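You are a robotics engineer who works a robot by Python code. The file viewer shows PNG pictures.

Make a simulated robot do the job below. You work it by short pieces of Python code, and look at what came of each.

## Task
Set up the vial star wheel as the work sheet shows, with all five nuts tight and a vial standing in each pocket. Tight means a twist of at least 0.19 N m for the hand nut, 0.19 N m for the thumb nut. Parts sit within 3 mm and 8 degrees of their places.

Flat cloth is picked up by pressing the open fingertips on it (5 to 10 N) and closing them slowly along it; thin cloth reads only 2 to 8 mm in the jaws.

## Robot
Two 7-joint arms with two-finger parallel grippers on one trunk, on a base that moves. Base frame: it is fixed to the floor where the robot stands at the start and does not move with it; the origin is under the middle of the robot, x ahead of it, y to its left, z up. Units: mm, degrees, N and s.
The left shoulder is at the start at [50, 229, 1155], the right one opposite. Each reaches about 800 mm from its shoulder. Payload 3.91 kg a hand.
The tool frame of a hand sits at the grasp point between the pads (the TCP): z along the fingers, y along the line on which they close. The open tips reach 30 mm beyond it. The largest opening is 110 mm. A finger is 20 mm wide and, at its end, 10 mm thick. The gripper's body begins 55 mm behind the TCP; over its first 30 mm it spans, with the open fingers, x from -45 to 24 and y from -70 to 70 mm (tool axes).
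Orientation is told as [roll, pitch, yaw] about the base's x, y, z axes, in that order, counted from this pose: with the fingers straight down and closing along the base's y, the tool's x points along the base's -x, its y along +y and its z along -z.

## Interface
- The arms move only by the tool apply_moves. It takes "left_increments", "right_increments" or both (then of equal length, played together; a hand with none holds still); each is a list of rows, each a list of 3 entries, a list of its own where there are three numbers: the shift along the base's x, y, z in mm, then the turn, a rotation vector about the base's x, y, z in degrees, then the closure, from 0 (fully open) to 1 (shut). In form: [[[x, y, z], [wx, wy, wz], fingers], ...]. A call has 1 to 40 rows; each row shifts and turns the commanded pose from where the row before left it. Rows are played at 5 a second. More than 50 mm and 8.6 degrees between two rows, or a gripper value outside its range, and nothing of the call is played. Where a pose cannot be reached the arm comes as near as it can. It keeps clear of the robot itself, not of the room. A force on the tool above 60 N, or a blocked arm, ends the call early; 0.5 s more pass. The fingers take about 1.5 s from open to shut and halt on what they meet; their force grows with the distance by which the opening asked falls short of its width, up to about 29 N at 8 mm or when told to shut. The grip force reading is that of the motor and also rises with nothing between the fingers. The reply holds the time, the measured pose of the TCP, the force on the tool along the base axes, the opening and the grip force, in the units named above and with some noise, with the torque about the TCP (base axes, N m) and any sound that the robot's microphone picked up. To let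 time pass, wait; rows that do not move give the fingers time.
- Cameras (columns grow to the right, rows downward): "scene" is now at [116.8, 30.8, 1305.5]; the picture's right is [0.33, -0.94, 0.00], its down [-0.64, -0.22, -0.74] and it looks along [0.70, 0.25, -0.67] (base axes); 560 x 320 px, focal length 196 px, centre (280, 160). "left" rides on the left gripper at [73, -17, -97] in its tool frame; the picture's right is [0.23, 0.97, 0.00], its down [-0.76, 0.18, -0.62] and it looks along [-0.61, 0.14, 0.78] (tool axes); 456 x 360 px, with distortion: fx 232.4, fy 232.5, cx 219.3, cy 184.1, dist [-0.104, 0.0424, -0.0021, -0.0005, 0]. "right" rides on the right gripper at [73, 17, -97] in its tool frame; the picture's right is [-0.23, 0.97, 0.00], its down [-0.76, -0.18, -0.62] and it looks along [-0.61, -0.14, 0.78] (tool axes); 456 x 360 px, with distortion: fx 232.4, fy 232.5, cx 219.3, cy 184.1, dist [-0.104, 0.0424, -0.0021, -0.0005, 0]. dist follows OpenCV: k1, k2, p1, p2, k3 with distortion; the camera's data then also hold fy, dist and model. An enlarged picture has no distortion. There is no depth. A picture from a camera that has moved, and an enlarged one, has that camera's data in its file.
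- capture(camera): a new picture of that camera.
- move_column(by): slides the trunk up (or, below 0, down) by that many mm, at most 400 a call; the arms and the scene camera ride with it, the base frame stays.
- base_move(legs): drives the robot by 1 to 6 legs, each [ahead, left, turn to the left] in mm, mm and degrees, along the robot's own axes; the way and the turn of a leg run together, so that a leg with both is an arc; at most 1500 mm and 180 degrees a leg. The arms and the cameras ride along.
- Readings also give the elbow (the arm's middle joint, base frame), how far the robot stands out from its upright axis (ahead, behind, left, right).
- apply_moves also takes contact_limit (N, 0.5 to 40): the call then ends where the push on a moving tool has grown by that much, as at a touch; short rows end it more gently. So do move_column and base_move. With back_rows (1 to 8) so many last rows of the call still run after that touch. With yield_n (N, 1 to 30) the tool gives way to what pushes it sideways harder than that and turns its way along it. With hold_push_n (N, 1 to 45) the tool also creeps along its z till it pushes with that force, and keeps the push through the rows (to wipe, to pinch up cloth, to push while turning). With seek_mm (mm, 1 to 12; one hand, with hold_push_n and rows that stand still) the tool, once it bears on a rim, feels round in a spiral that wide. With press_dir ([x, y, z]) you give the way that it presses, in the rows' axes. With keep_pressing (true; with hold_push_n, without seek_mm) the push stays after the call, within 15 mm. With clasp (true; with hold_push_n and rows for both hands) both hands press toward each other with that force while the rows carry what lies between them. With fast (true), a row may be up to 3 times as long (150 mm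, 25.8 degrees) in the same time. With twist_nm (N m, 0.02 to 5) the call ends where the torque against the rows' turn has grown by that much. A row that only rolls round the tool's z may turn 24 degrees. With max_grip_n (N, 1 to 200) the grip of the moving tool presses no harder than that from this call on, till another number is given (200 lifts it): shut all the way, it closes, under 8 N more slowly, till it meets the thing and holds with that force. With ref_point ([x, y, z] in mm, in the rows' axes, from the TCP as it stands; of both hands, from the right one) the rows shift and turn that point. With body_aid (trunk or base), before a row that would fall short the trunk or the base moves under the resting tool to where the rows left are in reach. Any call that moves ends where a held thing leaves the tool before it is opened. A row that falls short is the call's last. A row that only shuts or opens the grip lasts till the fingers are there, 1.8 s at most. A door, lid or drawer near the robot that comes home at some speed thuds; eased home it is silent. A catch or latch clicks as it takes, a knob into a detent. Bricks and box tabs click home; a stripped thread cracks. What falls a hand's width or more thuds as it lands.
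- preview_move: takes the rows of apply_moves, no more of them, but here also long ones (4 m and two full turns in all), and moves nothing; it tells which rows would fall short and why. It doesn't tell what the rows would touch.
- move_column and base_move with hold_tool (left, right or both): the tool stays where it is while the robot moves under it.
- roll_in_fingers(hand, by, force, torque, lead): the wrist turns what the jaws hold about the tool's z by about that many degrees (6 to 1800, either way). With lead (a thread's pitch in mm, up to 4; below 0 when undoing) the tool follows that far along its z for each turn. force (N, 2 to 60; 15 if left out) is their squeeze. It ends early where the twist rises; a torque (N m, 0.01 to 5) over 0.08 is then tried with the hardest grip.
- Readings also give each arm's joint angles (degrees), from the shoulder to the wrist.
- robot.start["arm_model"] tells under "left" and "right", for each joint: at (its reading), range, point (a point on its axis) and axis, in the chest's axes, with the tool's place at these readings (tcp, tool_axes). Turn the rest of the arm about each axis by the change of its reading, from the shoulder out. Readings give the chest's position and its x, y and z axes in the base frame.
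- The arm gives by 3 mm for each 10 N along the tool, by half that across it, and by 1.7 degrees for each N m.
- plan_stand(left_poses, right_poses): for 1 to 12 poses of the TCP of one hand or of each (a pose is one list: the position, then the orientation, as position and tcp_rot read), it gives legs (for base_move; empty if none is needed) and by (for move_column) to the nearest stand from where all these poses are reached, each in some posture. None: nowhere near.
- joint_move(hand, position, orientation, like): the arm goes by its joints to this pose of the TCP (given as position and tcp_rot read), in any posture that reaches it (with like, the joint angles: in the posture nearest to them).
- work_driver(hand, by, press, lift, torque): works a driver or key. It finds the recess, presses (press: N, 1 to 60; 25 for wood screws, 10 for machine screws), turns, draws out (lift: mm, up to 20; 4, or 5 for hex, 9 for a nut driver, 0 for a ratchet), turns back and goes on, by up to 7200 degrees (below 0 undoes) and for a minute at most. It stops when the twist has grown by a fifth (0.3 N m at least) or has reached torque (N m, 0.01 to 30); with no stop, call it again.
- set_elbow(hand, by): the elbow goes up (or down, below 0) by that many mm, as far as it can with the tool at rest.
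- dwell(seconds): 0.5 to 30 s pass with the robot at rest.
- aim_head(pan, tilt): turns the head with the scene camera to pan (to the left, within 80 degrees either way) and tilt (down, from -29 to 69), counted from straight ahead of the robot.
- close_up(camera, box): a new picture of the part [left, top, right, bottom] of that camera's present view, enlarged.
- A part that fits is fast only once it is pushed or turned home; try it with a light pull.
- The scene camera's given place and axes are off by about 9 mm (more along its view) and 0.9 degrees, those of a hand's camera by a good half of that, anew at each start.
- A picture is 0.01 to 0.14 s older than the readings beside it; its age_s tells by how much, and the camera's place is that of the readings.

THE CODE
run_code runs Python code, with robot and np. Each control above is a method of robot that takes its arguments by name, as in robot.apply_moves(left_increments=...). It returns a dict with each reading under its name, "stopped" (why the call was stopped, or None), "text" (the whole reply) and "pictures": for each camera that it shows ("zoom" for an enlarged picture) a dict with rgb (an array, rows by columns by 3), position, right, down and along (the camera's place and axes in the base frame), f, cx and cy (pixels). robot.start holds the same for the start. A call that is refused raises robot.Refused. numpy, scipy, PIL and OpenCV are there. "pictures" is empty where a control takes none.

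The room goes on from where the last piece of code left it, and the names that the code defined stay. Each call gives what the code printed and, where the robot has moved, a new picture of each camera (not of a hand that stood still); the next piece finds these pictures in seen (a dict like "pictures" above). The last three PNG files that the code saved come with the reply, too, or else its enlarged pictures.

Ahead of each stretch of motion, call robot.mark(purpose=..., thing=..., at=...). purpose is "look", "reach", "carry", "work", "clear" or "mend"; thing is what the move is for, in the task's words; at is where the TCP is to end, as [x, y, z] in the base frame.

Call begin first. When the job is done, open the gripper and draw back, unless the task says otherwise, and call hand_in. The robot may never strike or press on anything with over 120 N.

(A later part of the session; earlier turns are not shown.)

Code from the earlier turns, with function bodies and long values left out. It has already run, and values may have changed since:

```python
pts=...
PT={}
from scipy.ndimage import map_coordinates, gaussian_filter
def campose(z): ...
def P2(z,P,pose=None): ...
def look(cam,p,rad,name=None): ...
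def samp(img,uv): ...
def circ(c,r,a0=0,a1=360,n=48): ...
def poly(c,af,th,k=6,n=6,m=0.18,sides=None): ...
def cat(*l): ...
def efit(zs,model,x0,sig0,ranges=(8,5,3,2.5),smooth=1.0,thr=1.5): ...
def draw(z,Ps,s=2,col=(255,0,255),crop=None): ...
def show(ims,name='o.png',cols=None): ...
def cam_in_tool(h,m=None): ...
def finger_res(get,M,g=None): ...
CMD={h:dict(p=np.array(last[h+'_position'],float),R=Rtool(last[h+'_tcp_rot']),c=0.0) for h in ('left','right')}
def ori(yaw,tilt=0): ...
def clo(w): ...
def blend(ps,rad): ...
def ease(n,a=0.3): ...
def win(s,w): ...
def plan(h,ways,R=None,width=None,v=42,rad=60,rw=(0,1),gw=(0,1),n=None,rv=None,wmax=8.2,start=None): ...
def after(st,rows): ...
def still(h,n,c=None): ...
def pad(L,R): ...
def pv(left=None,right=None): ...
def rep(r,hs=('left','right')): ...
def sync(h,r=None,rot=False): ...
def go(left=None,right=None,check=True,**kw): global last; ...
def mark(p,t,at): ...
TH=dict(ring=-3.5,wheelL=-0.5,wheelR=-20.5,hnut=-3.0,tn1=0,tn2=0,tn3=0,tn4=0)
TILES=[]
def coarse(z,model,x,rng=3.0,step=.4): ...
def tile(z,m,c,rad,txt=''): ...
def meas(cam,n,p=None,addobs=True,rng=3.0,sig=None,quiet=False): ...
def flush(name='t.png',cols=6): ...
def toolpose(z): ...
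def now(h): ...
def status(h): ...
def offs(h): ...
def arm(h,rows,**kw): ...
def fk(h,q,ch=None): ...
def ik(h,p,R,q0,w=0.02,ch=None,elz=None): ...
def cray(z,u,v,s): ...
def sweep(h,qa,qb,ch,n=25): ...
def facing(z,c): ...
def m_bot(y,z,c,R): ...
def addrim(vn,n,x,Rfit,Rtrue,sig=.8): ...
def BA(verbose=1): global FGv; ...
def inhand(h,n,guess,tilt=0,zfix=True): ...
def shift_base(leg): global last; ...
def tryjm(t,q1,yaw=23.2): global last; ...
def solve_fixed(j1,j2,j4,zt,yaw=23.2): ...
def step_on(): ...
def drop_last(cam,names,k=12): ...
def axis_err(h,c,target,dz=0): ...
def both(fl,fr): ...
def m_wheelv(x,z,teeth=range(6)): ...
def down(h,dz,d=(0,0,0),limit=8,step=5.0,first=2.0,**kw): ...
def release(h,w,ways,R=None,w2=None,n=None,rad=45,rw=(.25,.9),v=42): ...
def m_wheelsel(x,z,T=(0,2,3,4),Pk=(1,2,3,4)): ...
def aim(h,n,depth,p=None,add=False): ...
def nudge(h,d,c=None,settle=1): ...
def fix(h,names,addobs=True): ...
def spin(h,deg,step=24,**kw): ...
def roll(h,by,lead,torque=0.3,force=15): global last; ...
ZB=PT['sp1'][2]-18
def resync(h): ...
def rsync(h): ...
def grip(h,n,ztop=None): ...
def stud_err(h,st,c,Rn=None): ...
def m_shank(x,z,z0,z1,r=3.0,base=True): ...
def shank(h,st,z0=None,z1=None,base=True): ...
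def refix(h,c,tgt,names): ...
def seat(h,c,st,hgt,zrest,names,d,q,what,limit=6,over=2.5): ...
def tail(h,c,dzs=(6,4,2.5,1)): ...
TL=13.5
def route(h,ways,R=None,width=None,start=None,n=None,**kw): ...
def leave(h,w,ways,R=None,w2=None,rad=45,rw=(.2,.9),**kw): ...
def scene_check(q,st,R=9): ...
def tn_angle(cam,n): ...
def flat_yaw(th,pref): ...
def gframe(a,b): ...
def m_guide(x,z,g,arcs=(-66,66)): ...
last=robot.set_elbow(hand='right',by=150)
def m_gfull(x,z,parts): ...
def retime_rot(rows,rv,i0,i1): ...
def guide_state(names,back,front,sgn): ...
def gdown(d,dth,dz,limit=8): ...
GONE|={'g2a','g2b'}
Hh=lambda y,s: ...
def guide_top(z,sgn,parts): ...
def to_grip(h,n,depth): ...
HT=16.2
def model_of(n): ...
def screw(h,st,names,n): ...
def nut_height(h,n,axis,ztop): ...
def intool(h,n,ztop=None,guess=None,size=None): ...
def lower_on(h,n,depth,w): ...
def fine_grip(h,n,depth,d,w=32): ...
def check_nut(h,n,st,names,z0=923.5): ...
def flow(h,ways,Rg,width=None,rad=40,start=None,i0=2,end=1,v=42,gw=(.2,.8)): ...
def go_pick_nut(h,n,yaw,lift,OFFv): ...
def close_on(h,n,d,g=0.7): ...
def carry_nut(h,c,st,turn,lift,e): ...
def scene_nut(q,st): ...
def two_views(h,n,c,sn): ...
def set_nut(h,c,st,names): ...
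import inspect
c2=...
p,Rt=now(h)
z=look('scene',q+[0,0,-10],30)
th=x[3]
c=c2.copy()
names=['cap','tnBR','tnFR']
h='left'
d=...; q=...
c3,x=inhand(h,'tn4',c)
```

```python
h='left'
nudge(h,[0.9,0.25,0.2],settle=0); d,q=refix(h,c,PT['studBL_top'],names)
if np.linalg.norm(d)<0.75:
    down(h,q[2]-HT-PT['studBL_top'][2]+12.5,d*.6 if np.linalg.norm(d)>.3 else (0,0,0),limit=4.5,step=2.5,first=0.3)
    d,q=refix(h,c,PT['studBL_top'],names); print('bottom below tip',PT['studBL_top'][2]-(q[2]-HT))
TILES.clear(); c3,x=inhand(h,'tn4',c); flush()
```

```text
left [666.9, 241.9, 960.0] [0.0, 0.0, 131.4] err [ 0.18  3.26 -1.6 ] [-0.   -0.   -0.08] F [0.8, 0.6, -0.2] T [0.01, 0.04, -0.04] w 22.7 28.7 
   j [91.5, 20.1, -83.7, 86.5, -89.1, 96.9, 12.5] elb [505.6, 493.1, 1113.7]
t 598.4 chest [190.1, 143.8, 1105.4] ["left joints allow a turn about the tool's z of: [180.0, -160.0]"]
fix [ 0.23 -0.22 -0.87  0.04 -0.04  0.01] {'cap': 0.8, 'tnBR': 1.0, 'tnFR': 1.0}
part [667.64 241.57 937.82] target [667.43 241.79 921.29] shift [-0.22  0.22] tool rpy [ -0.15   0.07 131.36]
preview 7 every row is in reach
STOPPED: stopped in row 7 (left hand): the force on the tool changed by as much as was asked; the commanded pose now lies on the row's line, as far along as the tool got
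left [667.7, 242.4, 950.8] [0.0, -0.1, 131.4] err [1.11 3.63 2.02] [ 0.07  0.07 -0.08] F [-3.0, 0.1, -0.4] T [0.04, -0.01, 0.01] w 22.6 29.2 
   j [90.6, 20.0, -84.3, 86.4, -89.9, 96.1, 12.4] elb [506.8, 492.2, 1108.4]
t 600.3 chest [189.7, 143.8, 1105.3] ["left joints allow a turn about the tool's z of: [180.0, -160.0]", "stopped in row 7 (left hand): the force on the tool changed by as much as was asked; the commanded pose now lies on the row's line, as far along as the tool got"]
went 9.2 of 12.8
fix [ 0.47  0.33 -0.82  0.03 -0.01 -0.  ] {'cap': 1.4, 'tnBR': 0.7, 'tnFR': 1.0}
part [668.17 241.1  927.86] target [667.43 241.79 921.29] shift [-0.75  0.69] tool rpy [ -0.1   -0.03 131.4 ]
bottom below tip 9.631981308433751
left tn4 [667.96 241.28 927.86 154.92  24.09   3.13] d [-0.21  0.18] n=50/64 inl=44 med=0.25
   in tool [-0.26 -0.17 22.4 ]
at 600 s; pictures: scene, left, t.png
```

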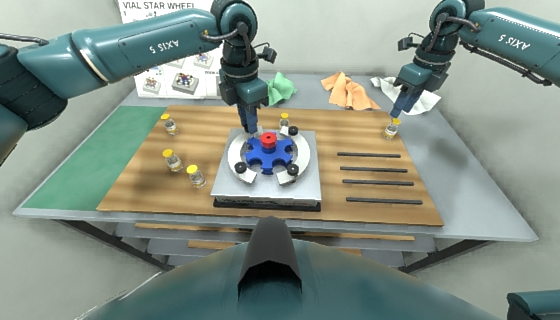

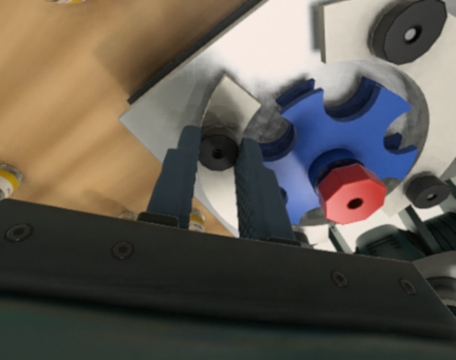

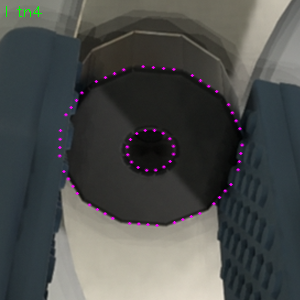

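```python
h='left'
mark('work','thumb nut',CMD[h]['p']+[0,0,-4])
ax=CMD[h]['R'][:,2]*24
rows=[[[-0.5,0.4,0],[0,0,0],1.0]]+[[[0,0,0],[float(a) for a in ax],1.0] for _ in range(7)]
arm(h,rows,hold_push_n=3.5,twist_nm=0.1); CMD[h]['p'][2]=last[h+'_position'][2]
x,t=check_nut(h,'tn4','studBL_top',['cap','tnFL','tnBR','tnFR','vial5','vial4'],926.5)
flush()
```

```text
preview 8 every row is in reach
left [666.1, 242.3, 949.9] [0.0, 0.2, -36.5] err [ 0.01  3.13 -0.9 ] [0.12 0.16 0.02] F [-6.3, 2.4, 3.4] T [0.06, 0.02, -0.01] w 22.6 29.2 
   j [90.3, 20.1, -83.9, 86.3, -90.0, 96.5, -155.5] elb [506.2, 494.6, 1107.2]
t 602.7 chest [189.4, 144.1, 1105.3] ["left joints allow a turn about the tool's z of: [10.0, -320.0]"]
skip tnFL n=0/64 inl=0 med=nan
skip tnFR n=0/64 inl=0 med=nan
skip vial5 n=7/40 inl=6 med=0.35
fix [-0.79  0.97 -0.66 -0.01  0.02  0.02] {'cap': 0.8, 'tnBR': 1.1, 'vial4': 0.6}
nut top [667.42 241.81 926.63  14.58  24.5    3.91] n=52/64 inl=44 med=0.41
tips [666.76 242.33 920.45] off axis [-0.66  0.54]
at 603 s; pictures: scene, left, t.png
```

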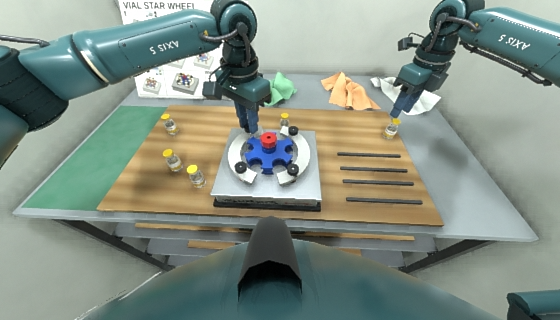

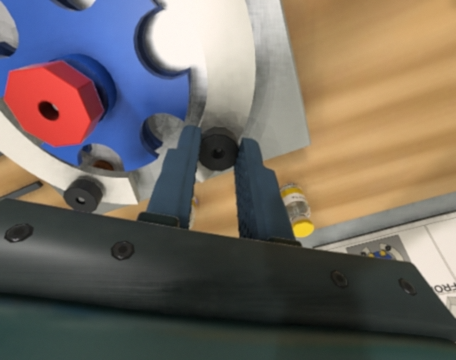

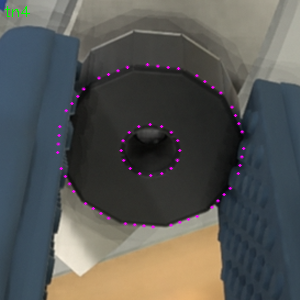

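```python
h='left'
r=roll(h,1800,1.0,torque=0.28)
x,t=check_nut(h,'tn4','studBL_top',['cap','tnFL','tnBR','tnFR','vial5','vial4'],923.5)
flush()
```

```text
left [667.6, 241.3, 947.6] [-0.8, 0.3, -27.3] err [1.51 2.13 0.  ] [-0.57  0.63  0.  ] F [0.4, -0.9, 0.1] T [0.02, 0.0, 0.0] w 35.6 0.0 
   j [88.3, 20.1, -81.7, 86.1, -91.2, 97.5, -146.8] elb [503.6, 493.3, 1098.8]
t 664.5 chest [190.0, 143.9, 1105.4] ['fingers rolled: 1070.0', 'strokes: 7']
took 61.799999999999955 [('stopped', None), ('fingers rolled', 1070.0), ('strokes', 7)]
skip tnFL n=0/64 inl=0 med=nan
skip tnFR n=0/64 inl=0 med=nan
skip vial5 n=5/40 inl=3 med=0.64
skip vial4 n=10/40 inl=6 med=0.61
fix [-0.95  0.14  0.02  0.02  0.02 -0.01] {'cap': 1.0, 'tnBR': 0.9}
nut top [667.43 241.82 923.9   -3.94  24.25   3.91] n=61/64 inl=60 med=0.28
tips [667.36 241.91 917.44] off axis [-0.07  0.12]
at 665 s; pictures: scene, left, t.png
```

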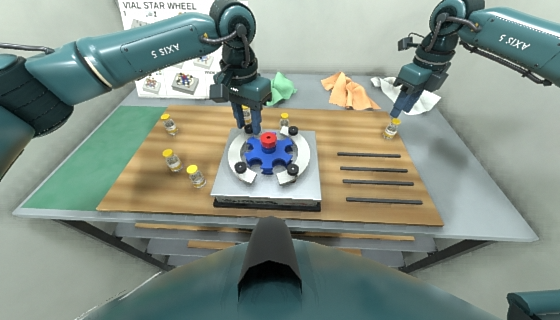

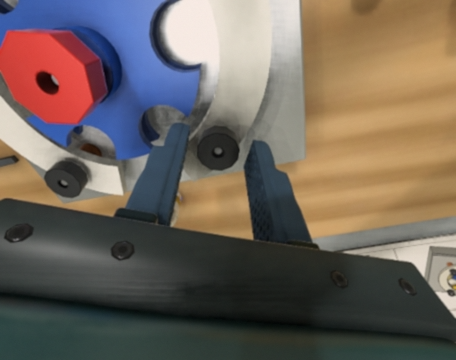

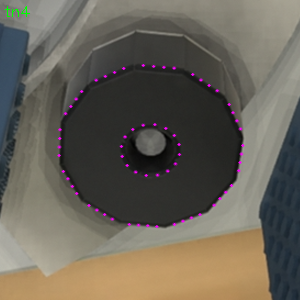

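```python
h='left'
r=roll(h,720,1.0,torque=0.28)
x,t=check_nut(h,'tn4','studBL_top',['cap','tnFL','tnBR','tnFR','vial5','vial4'],923.)
flush()
```

```text
STOPPED: the twist at the wrist rose to the torque asked for
left [667.7, 243.2, 945.8] [0.3, 1.4, 64.0] err [1.61 4.03 0.  ] [-1.13  0.88 -0.  ] F [0.0, 1.0, 0.5] T [0.0, 0.01, 0.01] w 36.2 0.1 
   j [87.4, 20.3, -80.6, 86.3, -91.8, 97.8, -55.6] elb [503.8, 495.8, 1092.7]
t 709.1 chest [190.0, 143.9, 1105.4] ['fingers rolled: 446.0', 'strokes: 5', 'stopped: the twist at the wrist rose to the torque asked for']
took 44.60000000000002 [('stopped', 'the twist at the wrist rose to the torque asked for'), ('fingers rolled', 446.0), ('strokes', 5)]
skip tnBR n=0/64 inl=0 med=nan
skip tnFR n=0/64 inl=0 med=nan
fix [ 0.46 -0.05 -0.87 -0.04  0.03 -0.01] {'cap': 0.6, 'tnFL': 0.3, 'vial5': 0.7, 'vial4': 0.9}
nut top [667.46 241.79 922.98  10.92  24.31   3.48] n=59/64 inl=55 med=0.28
tips [667.32 241.62 916.58] off axis [-0.11 -0.17]
at 709 s; pictures: scene, left, t.png
```

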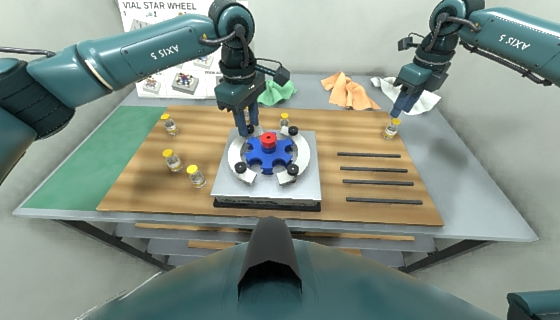

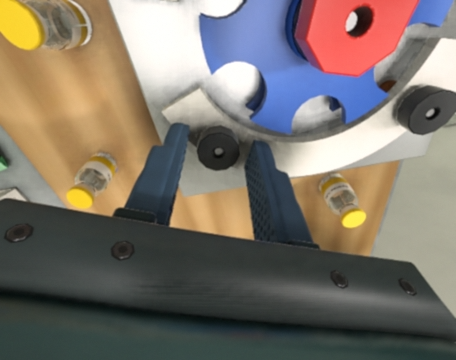

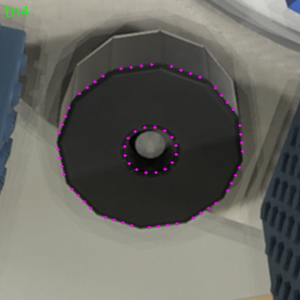

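```python
PT['tnBL']=np.array([*PT['studBL_top'][:2],923.0]); TH['tnBL']=10.92
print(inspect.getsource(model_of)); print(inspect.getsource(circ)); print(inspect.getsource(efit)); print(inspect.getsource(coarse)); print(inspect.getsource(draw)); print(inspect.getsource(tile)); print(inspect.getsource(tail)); print(TL); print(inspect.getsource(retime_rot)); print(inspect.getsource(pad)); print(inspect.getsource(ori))
TILES.clear(); fix('scene',['cap','tnFL','tnFR','tnBR','vial1','vial2','vial3','vial5'],False); TILES.clear()
C0=PT['cap'][:2]
POCK={a:np.r_[C0+50.1*np.array([np.cos(np.radians(a-0.5)),np.sin(np.radians(a-0.5))]),914.9] for a in (30,90,150,210,270,330)}
z=look('scene',[*C0,915],75)
im=draw(z,[],3); D=ImageDraw.Draw(im)
for a,p in POCK.items():
    t=np.radians(np.linspace(0,360,40,endpoint=False)); P=p+15.5*np.c_[np.cos(t),np.sin(t),0*t]
    for u,v in P2(z,P): D.ellipse([3*u-1.5,3*v-1.5,3*u+1.5,3*v+1.5],fill=(255,0,255))
show([im],'a.png')
```

```text
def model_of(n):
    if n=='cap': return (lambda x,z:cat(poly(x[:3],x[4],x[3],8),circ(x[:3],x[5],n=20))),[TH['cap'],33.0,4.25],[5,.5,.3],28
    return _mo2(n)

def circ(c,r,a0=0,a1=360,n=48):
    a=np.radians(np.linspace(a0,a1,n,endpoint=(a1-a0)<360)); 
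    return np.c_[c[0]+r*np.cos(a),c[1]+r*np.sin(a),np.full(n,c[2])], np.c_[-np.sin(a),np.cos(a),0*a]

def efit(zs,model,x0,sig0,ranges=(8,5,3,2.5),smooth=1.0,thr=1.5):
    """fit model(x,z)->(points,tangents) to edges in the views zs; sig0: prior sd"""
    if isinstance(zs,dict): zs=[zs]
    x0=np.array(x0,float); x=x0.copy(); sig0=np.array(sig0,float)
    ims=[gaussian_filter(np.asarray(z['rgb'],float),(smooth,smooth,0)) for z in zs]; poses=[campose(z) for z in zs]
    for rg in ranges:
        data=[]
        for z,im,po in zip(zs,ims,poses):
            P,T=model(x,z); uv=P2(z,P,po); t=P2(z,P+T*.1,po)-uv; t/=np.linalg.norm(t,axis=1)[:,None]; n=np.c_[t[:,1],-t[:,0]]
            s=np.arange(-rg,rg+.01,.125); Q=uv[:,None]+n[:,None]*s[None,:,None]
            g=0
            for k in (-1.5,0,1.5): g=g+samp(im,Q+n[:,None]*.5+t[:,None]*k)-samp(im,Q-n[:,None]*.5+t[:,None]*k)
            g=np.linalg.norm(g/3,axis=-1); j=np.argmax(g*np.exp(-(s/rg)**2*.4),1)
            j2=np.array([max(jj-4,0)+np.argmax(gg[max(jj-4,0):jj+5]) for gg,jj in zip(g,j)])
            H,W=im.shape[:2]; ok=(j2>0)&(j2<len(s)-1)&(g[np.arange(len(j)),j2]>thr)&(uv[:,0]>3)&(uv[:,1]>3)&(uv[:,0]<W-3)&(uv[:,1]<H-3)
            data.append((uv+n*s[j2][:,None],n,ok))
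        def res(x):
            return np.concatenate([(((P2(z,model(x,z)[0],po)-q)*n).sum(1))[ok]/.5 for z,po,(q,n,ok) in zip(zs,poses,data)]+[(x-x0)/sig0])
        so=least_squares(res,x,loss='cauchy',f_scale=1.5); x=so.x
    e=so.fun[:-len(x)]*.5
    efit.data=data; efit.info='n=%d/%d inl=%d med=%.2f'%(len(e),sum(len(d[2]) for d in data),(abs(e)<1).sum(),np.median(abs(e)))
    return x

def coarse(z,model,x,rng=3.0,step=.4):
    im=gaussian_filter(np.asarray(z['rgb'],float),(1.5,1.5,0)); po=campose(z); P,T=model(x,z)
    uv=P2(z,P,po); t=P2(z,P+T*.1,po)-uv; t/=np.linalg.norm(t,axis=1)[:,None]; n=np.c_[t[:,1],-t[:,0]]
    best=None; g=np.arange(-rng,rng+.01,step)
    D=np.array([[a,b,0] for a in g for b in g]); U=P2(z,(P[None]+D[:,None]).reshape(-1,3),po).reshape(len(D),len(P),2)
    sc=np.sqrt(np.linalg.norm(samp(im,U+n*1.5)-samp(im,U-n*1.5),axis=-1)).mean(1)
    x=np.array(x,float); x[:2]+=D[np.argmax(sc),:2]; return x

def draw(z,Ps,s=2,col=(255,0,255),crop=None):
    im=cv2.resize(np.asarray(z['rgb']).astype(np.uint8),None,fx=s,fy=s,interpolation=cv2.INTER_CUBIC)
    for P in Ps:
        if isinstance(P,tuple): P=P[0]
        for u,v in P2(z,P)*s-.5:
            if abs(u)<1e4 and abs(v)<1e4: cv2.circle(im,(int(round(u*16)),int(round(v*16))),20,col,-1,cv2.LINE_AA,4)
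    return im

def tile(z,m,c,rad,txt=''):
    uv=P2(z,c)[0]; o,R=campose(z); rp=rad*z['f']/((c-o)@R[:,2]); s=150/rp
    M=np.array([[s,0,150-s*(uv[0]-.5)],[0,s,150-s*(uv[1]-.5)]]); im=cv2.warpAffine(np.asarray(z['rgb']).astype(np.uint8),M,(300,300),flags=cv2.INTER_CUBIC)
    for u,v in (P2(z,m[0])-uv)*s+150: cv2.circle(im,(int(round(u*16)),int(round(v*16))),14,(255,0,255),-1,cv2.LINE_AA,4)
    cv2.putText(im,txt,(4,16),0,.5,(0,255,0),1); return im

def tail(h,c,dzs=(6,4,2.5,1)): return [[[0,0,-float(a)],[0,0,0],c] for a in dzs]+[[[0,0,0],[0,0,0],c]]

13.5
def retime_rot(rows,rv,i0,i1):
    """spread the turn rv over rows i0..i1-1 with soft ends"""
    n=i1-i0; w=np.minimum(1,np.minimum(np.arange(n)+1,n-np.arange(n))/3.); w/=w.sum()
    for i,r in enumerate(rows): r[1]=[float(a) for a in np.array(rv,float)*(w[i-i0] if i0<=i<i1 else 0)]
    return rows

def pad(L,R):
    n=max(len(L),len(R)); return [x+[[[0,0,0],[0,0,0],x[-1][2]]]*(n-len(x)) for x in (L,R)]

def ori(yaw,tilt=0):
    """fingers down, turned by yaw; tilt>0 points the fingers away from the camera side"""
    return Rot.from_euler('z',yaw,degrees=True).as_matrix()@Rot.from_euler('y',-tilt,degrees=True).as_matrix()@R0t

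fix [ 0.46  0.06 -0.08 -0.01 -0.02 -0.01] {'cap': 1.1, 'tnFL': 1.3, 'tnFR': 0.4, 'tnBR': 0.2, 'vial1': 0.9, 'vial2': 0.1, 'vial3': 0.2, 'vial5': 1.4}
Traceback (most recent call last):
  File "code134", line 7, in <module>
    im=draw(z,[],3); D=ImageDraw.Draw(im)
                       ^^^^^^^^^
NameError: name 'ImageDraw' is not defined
at 709 s; pictures: 1597_zoom.png, 1599_zoom.png, 1601_zoom.png
```

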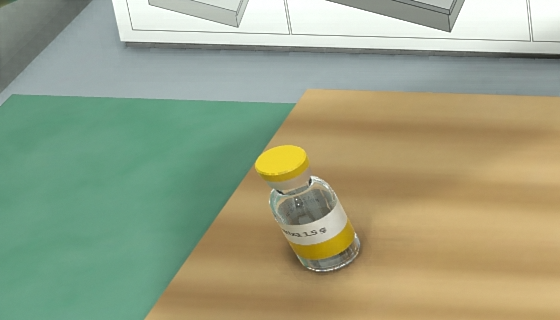

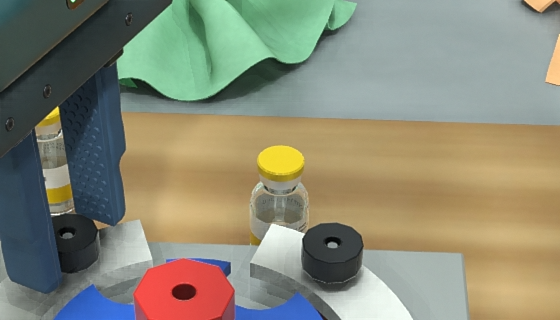

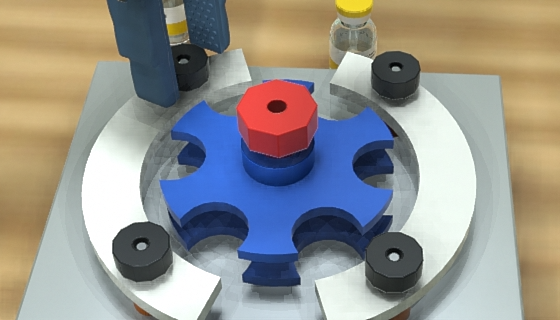

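```python
def pock_model(x,z,angs=(30,90,150,210,270,330),span=80):
    Ps=[];Ts=[]
    for a in angs:
        t=np.radians(a+x[3]); c=[x[0]+x[4]*np.cos(t),x[1]+x[4]*np.sin(t),x[2]]
        P,T=circ(c,x[5],a+x[3]+180-span,a+x[3]+180+span,n=16); Ps.append(P);Ts.append(T)
    return np.vstack(Ps),np.vstack(Ts)
z=look('scene',[*C0,915],60)
xs=efit(z,lambda x,z:pock_model(x,z,(90,150,210,270)),[*C0,914.9,-0.5,50.1,15.5],[.3,.3,.5,1,.5,.3],ranges=(4,3,2)); print(xs,efit.info)
G=[circ([*C0,907.2],66.3,15,165,n=60),circ([*C0,907.2],66.3,195,345,n=60)]
im=draw(z,[pock_model(xs,z)]+G,3)
show([im],'a.png')
z2=look('left',[*POCK[90][:2],915],45)
fix('left',['cap','tnFL','tnBL','vial5','vial4'],False); TILES.clear()
z2=look('left',[630,225,915],45)
xl=efit(z2,lambda x,z:pock_model(x,z,(30,90)),[*C0,914.9,-0.5,50.1,15.5],[.3,.3,.5,1,.5,.3],ranges=(4,3,2)); print(xl,efit.info)
show([draw(z2,[pock_model(xl,z2)]+G,3)],'b.png')
```

```text
[607.54 189.31 915.12  -0.74  50.08  15.57] n=64/64 inl=64 med=0.13
fix [ 0.61 -0.11 -0.82 -0.03  0.   -0.05] {'cap': 0.6, 'tnFL': 1.1, 'tnBL': 0.5, 'vial5': 0.7, 'vial4': 1.2}
[607.35 189.21 915.17  -0.7   50.09  15.69] n=32/32 inl=32 med=0.22
at 709 s; pictures: a.png, b.png
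```

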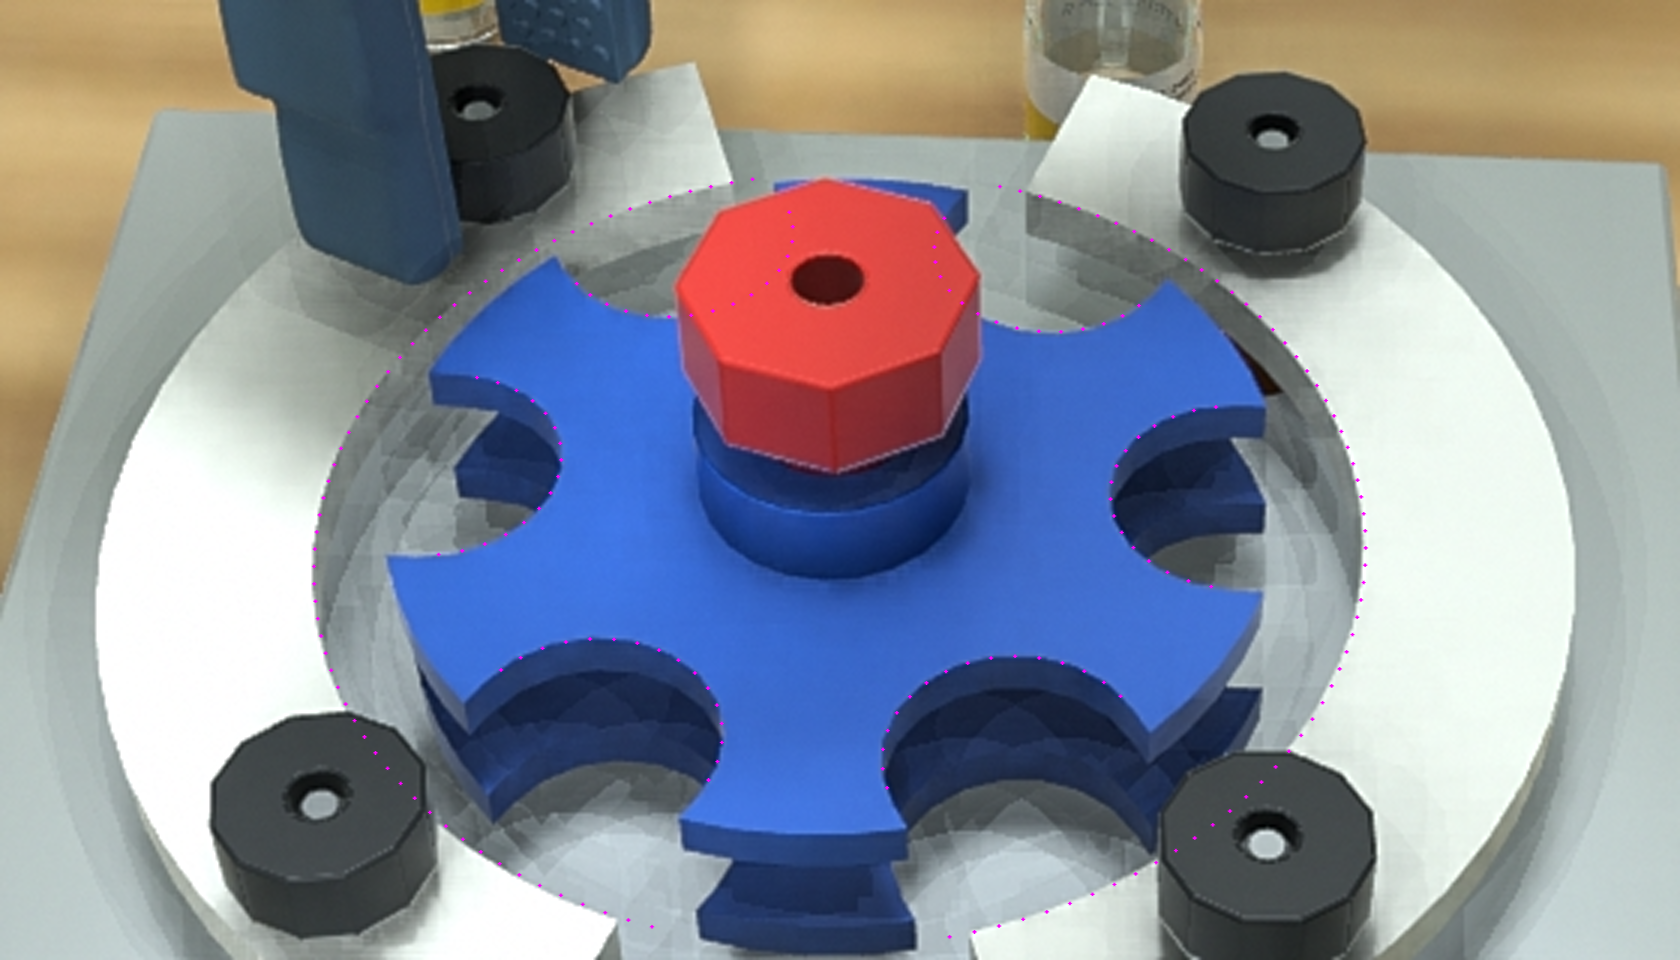

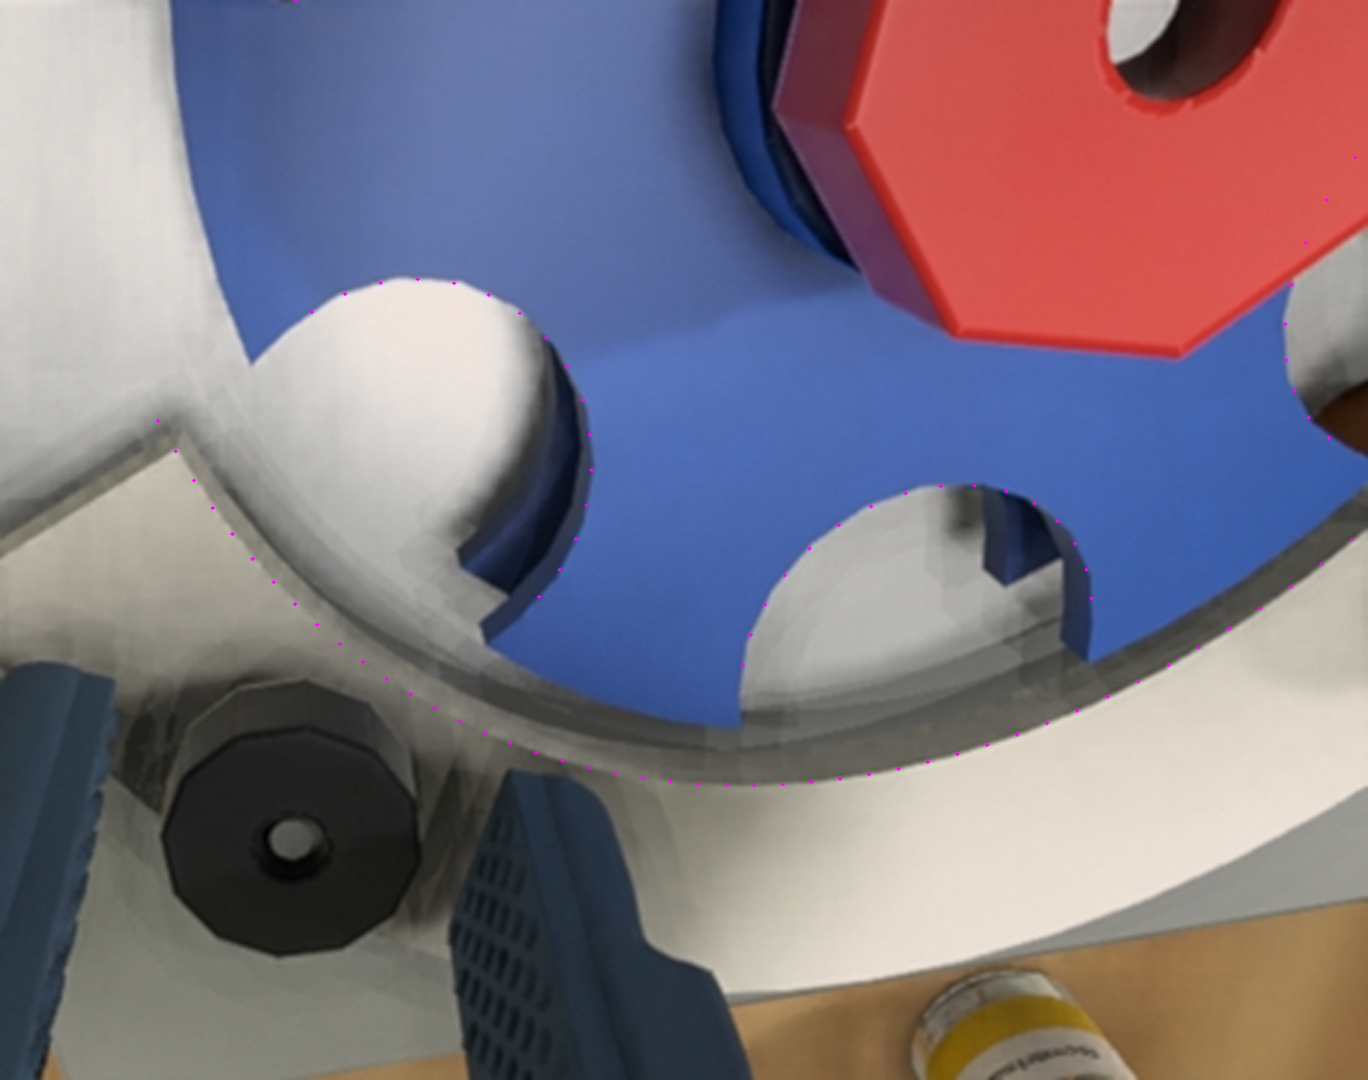

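```python
z=look('scene',[*C0,905],60)
# guides
gm=lambda a0,a1:(lambda x,z:circ([x[0],x[1],907.2],x[2],a0,a1,n=50))
gL=efit(z,gm(50,135),[*C0,66.3],[.7,.7,.4],ranges=(4,3,2)); print('guide L',gL,efit.info)
gR=efit(z,gm(230,335),[*C0,66.3],[.7,.7,.4],ranges=(4,3,2)); print('guide R',gR,efit.info)
zz=look('scene',[564,189,895],38)
for z0 in (893,895,897,899):
    xw=efit(zz,lambda x,z:pock_model(x,z,(150,210),70),[607.5,189,z0,-0.7,50.1,15.55],[.3,.6,3,1,.05,.1],ranges=(6,4,2)); print(z0,xw,efit.info)
im1=draw(zz,[pock_model(xw,zz,(150,210),80)],2)
zv=look('scene',PT['vial1']-[0,0,30],40); p=PT['vial1']
im2=draw(zv,[circ(p,11.3),circ(p-[0,0,4],11.3,90,270,20),circ(p-[0,0,9],10.5,90,270,20),circ([p[0],p[1],ZB+1],15,70,290),circ([p[0],p[1],ZB+20],15,70,290),circ([p[0],p[1],ZB+38],15,70,290)],2)
show([im1],'a.png'); show([im2],'b.png')
```

```text
guide L [607.34 188.74  66.44] n=42/50 inl=41 med=0.18
guide R [607.6 189.3  66.5] n=46/50 inl=46 med=0.10
893 [607.52 188.56 892.81  -0.93  50.1   14.7 ] n=28/32 inl=26 med=0.28
895 [607.5  188.58 892.83  -0.91  50.1   14.7 ] n=28/32 inl=25 med=0.32
897 [607.53 186.47 899.35  -0.83  50.09  15.63] n=20/32 inl=15 med=0.64
899 [607.44 189.37 900.12  -0.93  50.11  15.58] n=21/32 inl=13 med=0.76
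at 709 s; pictures: a.png, b.png
```

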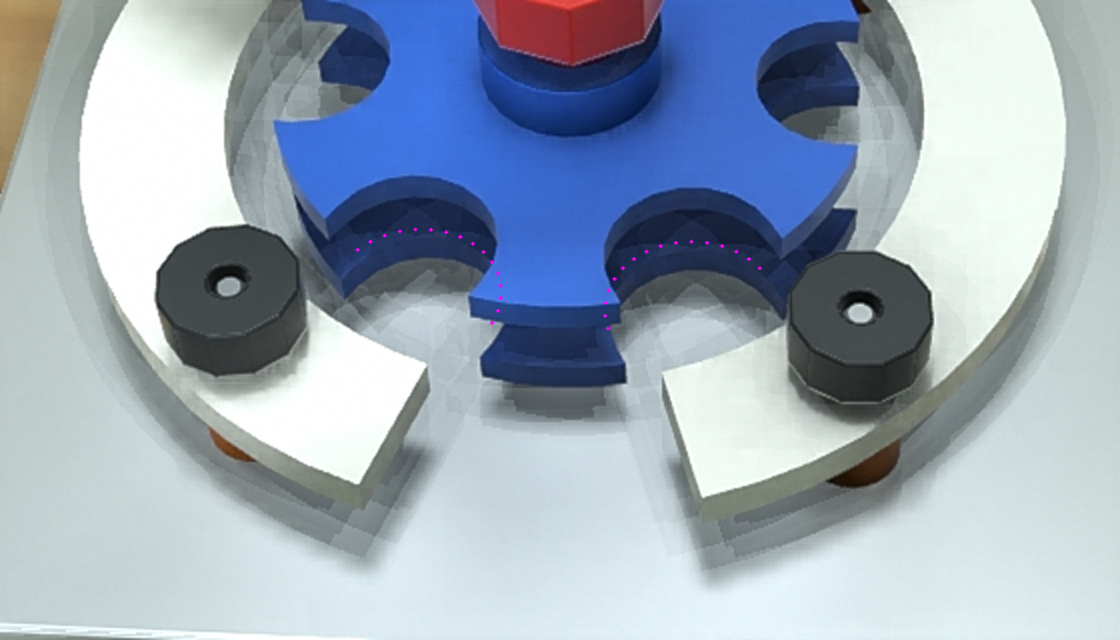

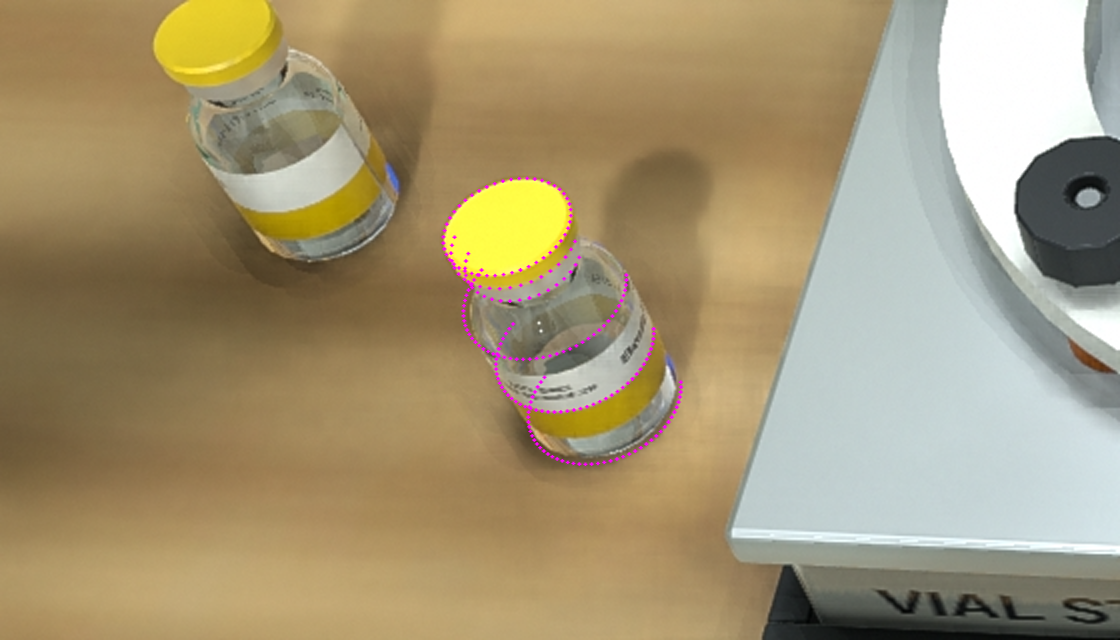

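```python
CW=np.array([607.48,189.2]); 
POCK={a:np.r_[CW+50.4*np.array([np.cos(np.radians(a-0.75)),np.sin(np.radians(a-0.75))]),915.1] for a in (30,90,150,210,270,330)}
HV=59.4; GD=10.0
def vial_goal(h,n,e): return np.array([*PT[n][:2],PT[n][2]-GD+29.6])-np.array(e)
rsync('left'); rsync('right'); TILES.clear()
d,x=aim('right','vial6',GD)
gR=CMD['right']['p']+d
rowsR=flow('right',[gR],ori(-148.5),36,i0=0)
p0=CMD['left']['p']; gL=vial_goal('left','vial4',[2.0,2.6,0])
rowsL=flow('left',[np.r_[p0[:2],985],np.r_[gL[:2],975],gL],ori(30),36,rad=40)
print(len(rowsL),len(rowsR)); 
rowsR=still('right',len(rowsL)-len(rowsR))+rowsR
print(pv(rowsL,rowsR)); flush()
```

```text
right vial6 [ 751.88 -153.28  890.78   11.17] d [0.67 0.45] n=39/40 inl=37 med=0.22
   shift [ -2.16  -0.97 -31.96] tool [   0.3    -0.02 -148.6 ]
15 11
preview 15 every row is in reach
True
at 709 s; pictures: scene, t.png
```

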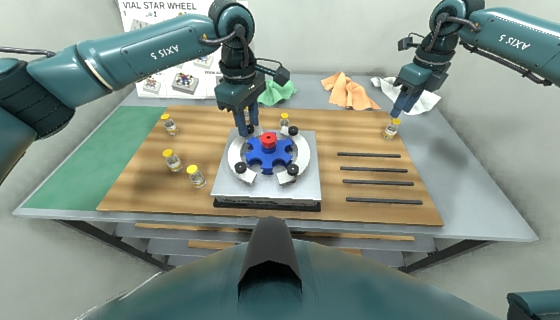

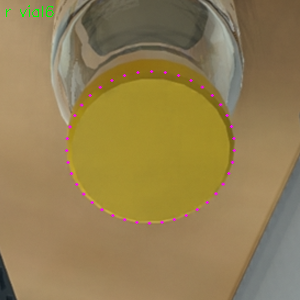

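```python
mark('reach','vial',gL+[2,2.6,0]); go(rowsL,rowsR)
TILES.clear()
dL=to_grip('left','vial4',GD); dR=to_grip('right','vial6',GD); print(dL,dR)
zl=look('left',PT['vial4']-[0,0,25],32); zr=look('right',PT['vial6']-[0,0,25],32)
TILES.clear()
def vdraw(z,p,pb=None):
    pb=np.array([p[0],p[1],p[2]-HV]) if pb is None else pb; ax=(p-pb)/np.linalg.norm(p-pb)
    return draw(z,[circ(p,11.0,n=30),circ(pb+ax*1.5,14.5,n=40),circ(pb+ax*38,14.5,n=40)],2)
xl=meas('left','vial4',addobs=False); xr=meas('right','vial6',addobs=False); TILES.clear()
show([vdraw(zl,xl[:3]),vdraw(zr,xr[:3])],'a.png')
```

```text
preview 15 every row is in reach
left [798.7, 277.8, 910.9] [0.1, -0.3, 30.1] err [1.1  3.23 0.5 ] [ 0.24 -0.21  0.1 ] F [0.2, -0.8, 1.4] T [-0.02, 0.0, -0.01] w 36.2 0.0 
   j [87.7, 3.9, -84.3, 38.8, -96.1, 91.6, -120.6] elb [525.9, 406.6, 1095.3]
right [751.6, -153.3, 912.3] [0.2, 0.0, -148.5] err [ 2.19 -3.05  1.87] [-0.17 -0.1   0.  ] F [0.0, 0.2, -0.9] T [0.0, -0.01, 0.01] w 36.5 0.1 
   j [88.4, 52.7, -87.8, 79.0, -91.4, 90.7, 0.1] elb [484.5, -294.3, 1098.0]
t 712.5 chest [190.0, 143.9, 1105.4] ["left joints allow a turn about the tool's z of: [50.0, -290.0]", "right joints allow a turn about the tool's z of: [170.0, -170.0]"]
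   vial4 in tool [-0.33 -1.76 20.02] fit [11.26] dz [0.   0.16] n=37/40 inl=36 med=0.23
   vial6 in tool [-0.2   0.12 22.  ] fit [11.28] dz [ 0.   -0.96] n=40/40 inl=38 med=0.38
[ 1.17 -1.36 -0.42] [-0.1  -0.21 -2.39]
left vial4 [799.83 278.21 890.8   11.25] d [0.22 1.04] n=37/40 inl=36 med=0.24
right vial6 [ 749.7  -154.17  890.78   11.28] d [-1.51 -0.43] n=40/40 inl=38 med=0.38
at 713 s; pictures: scene, right, left, a.png
```

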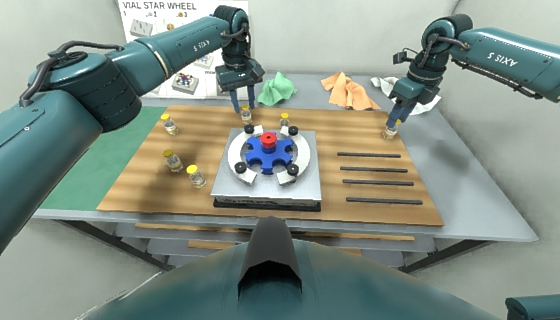

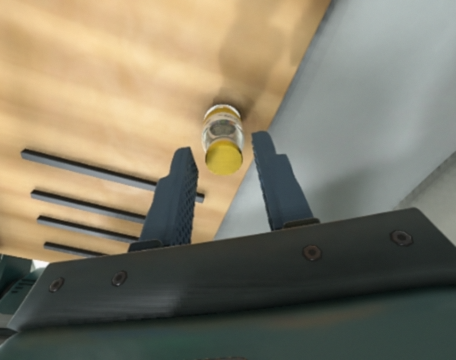

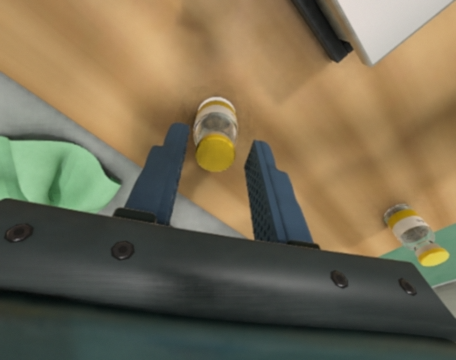

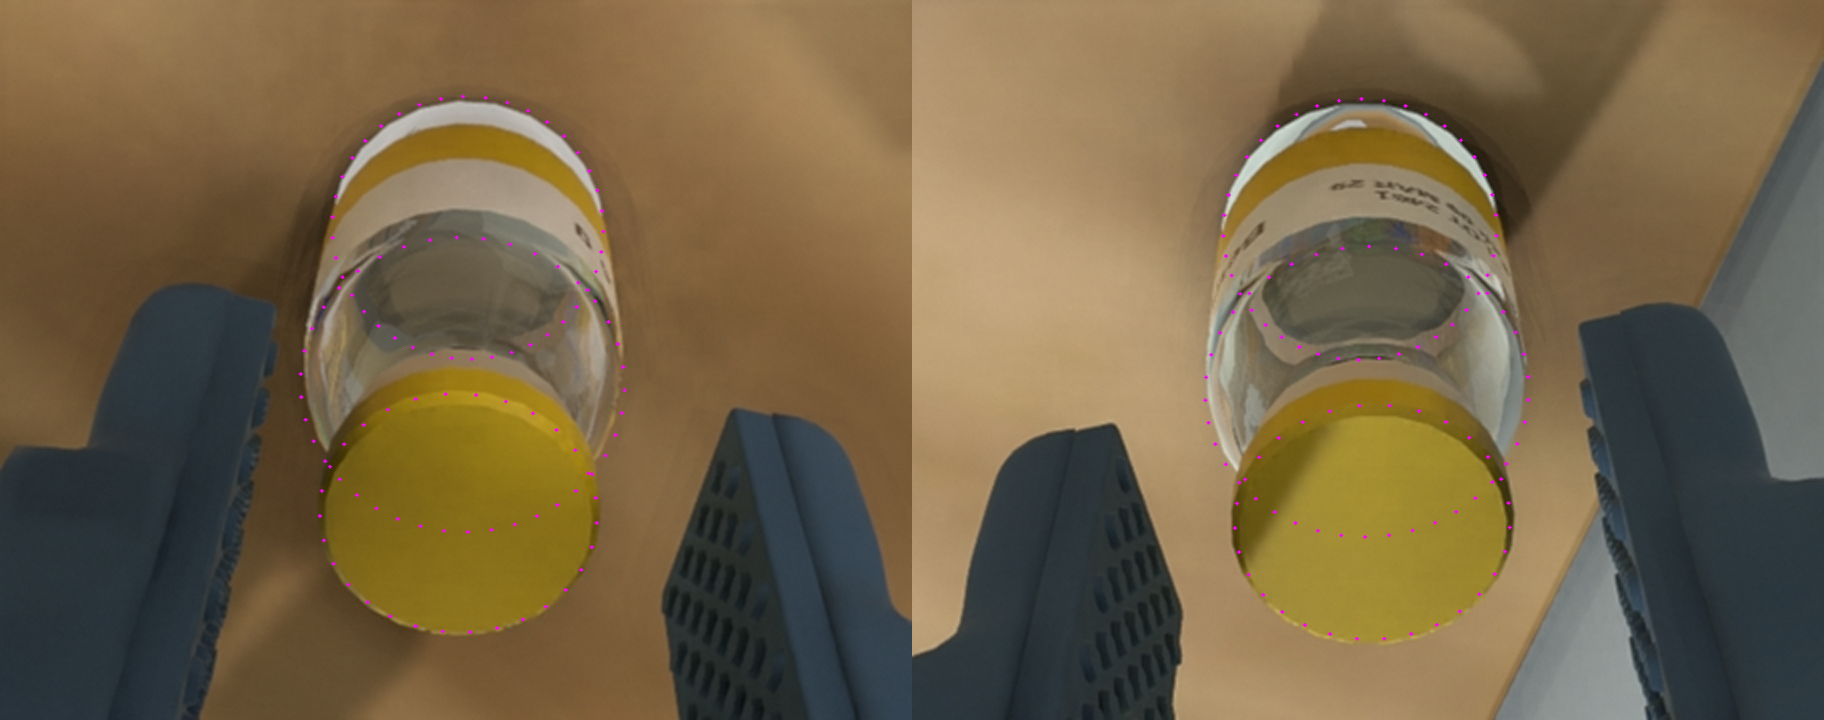

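```python
VP=dict(R=14.3,a=[1.3,9.0,17.0,29.0],Rc=11.15)
def vial_model(x,z,P=None):
    """x: top centre, bottom offset dx,dy"""
    P=P or VP; o,_=campose(z); top=np.array(x[:3]); a0=np.degrees(np.arctan2(o[1]-top[1],o[0]-top[0]))
    cen=lambda hgt: top+np.array([x[3],x[4],-HV])*(1-hgt/HV)
    parts=[circ(cen(HV-0.6),P['Rc'],a0+95,a0+265,n=22)]
    for k,a in enumerate(P['a']): parts.append(circ(cen(a),P['R'],a0-(70 if k==0 else 55),a0+(70 if k==0 else 55),n=14))
    return cat(*parts)
for z,xv in ((zl,xl),(zr,xr)):
    # heights of the label's edges along the near side
    o,_=campose(z); u=(o-xv[:3])[:2]; u/=np.linalg.norm(u); hs=np.arange(-2,40,.25)
    P=np.c_[np.tile(xv[:2]+14.3*u,(len(hs),1)),ZB+hs]; col=samp(gaussian_filter(np.asarray(z['rgb'],float),(.7,.7,0)),P2(z,P)); g=np.linalg.norm(np.gradient(col,axis=0),axis=1)
    print([(hs[i],round(g[i],1)) for i in range(1,len(hs)-1) if g[i]>g[i-1] and g[i]>g[i+1] and g[i]>2])
```

```text
[(np.float64(0.75), np.float64(3.0)), (np.float64(2.5), np.float64(30.5)), (np.float64(6.25), np.float64(2.3)), (np.float64(9.25), np.float64(23.0)), (np.float64(18.5), np.float64(15.6)), (np.float64(31.25), np.float64(19.3)), (np.float64(36.75), np.float64(3.4)), (np.float64(38.0), np.float64(2.8))]
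[(np.float64(1.0), np.float64(3.1)), (np.float64(2.25), np.float64(25.0)), (np.float64(4.75), np.float64(6.7)), (np.float64(7.0), np.float64(20.3)), (np.float64(9.0), np.float64(29.9)), (np.float64(18.5), np.float64(16.2)), (np.float64(22.5), np.float64(21.3)), (np.float64(23.75), np.float64(8.0)), (np.float64(24.5), np.float64(14.2)), (np.float64(29.75), np.float64(2.0)), (np.float64(31.25), np.float64(23.4)), (np.float64(32.75), np.float64(4.8)), (np.float64(34.75), np.float64(2.8)), (np.float64(36.5), np.float64(3.1)), (np.float64(37.5), np.float64(2.7)), (np.float64(38.0), np.float64(2.6))]
at 713 s; pictures: none, as the robot has not moved
```

```python
VP['a']=[2.4,9.15,18.5,31.25]
def vm_cal(x,z):
    P=dict(R=x[3],a=list(x[4:8]),Rc=x[8]); return vial_model([*x[:3],0,0],z,P)
res=[]
for z,xv in ((zl,xl),(zr,xr)):
    y=efit(z,vm_cal,[*xv[:3],14.3,*VP['a'],11.15],[1,1,.001,.5,1,1,1,1,.3],ranges=(4,3,2)); print(y,efit.info); res.append(y)
m=np.mean(res,0); VP=dict(R=m[3],a=list(m[4:8]),Rc=m[8]); print(VP)
def vial_in(h,cz,guess=None,tile_=True):
    """top and bottom centres of the vial in tool axes, its top taken cz along the tool"""
    p,Rt=now(h); g=np.array([0,0,cz]) if guess is None else np.array([guess[0],guess[1],cz]); q=p+Rt@g
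    z=look(h,q-[0,0,25],32); x0=[*q,*(Rt[:2,2]*HV)]
    x=coarse(z,vial_model,x0,3.0,.5); x=efit(z,vial_model,x,[2,2,.001,2,2],ranges=(8,5,3,2))
    top=x[:3]; bot=top+[x[3],x[4],-HV]; ct=Rt.T@(top-p); cb=Rt.T@(bot-p)
    if tile_: TILES.append(tile(z,vial_model(x,z),top-[0,0,25],27,h))
    print('  ',h,'top',ct,'bottom',cb,'lean',x[3:5],efit.info); return ct,cb,Rt
TILES.clear()
ctL,cbL,RL=vial_in('left',20.0,[-.3,-1.7]); ctR,cbR,RR=vial_in('right',22.0); flush()
```

```text
[800.18 278.54 890.8   14.66   2.22   8.76  18.33  30.96  11.23] n=75/78 inl=74 med=0.13
[ 749.45 -154.3   890.78   14.66    2.53    9.13   18.8    31.44   11.43] n=77/78 inl=76 med=0.14
{'R': np.float64(14.657430974108266), 'a': [np.float64(2.377410249741035), np.float64(8.942713524826944), np.float64(18.561568544834635), np.float64(31.201862497470827)], 'Rc': np.float64(11.32882382432561)}
   left top [-0.67 -1.72 20.  ] bottom [-0.46 -1.74 79.4 ] lean [-0.01  0.09] n=75/78 inl=74 med=0.14
   right top [-0.53  0.09 22.  ] bottom [-0.77 -0.2  81.4 ] lean [-0.17 -0.07] n=78/78 inl=76 med=0.25
at 713 s; pictures: t.png
```

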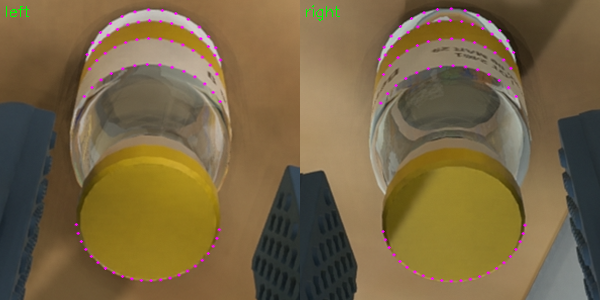

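```python
def close_rows(h,ct,Rt,g=0.75):
    d=Rt@(ct-[0,0,29.6-GD]); d[:2]*=g; d[2]*=0.85
    return [[[float(a) for a in d],[0,0,0],clo(29)],[[0,0,0],[0,0,0],1.0]]
mark('reach','vial',CMD['left']['p']+[3,1.5,0])
go(close_rows('left',ctL,RL),close_rows('right',ctR,RR),check=False,max_grip_n=15)
def depth_now(h,ztop):
    p,Rt=now(h); return (p[2]+last[h+'_position'][2])/2-ztop
TILES.clear()
HELD={}
for h,n in (('left','vial4'),('right','vial6')):
    cz=depth_now(h,PT[n][2]); HELD[h]=vial_in(h,cz)[:2]; GONE.add(n)
flush()
```

```text
left [799.4, 277.9, 910.6] [0.1, -0.3, 29.9] err [0.71 4.2  0.55] [ 0.24 -0.21 -0.1 ] F [-0.6, 0.8, -0.3] T [0.05, -0.03, 0.0] w 21.0 14.0 
   j [87.8, 3.4, -84.3, 37.9, -96.1, 91.6, -121.1] elb [528.7, 405.4, 1093.1]
right [751.8, -152.4, 909.5] [0.2, 0.0, -148.6] err [ 2.69 -1.88  1.11] [-0.17 -0.1  -0.1 ] F [-0.2, -0.4, 0.8] T [-0.01, 0.09, 0.0] w 20.9 13.1 
   j [88.1, 52.7, -87.8, 79.0, -91.5, 90.4, 0.1] elb [482.8, -291.8, 1099.3]
t 713.7 chest [189.9, 143.8, 1105.4] ["left joints allow a turn about the tool's z of: [50.0, -290.0]", "right joints allow a turn about the tool's z of: [170.0, -170.0]"]
   left top [-0.   -0.08 19.27] bottom [-0.05 -0.27 78.67] lean [0.37 0.09] n=76/78 inl=70 med=0.24
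   right top [-0.2  -0.08 18.48] bottom [-0.69 -0.17 77.88] lean [-0.25 -0.37] n=76/78 inl=72 med=0.25
at 714 s; pictures: scene, right, left, t.png
```

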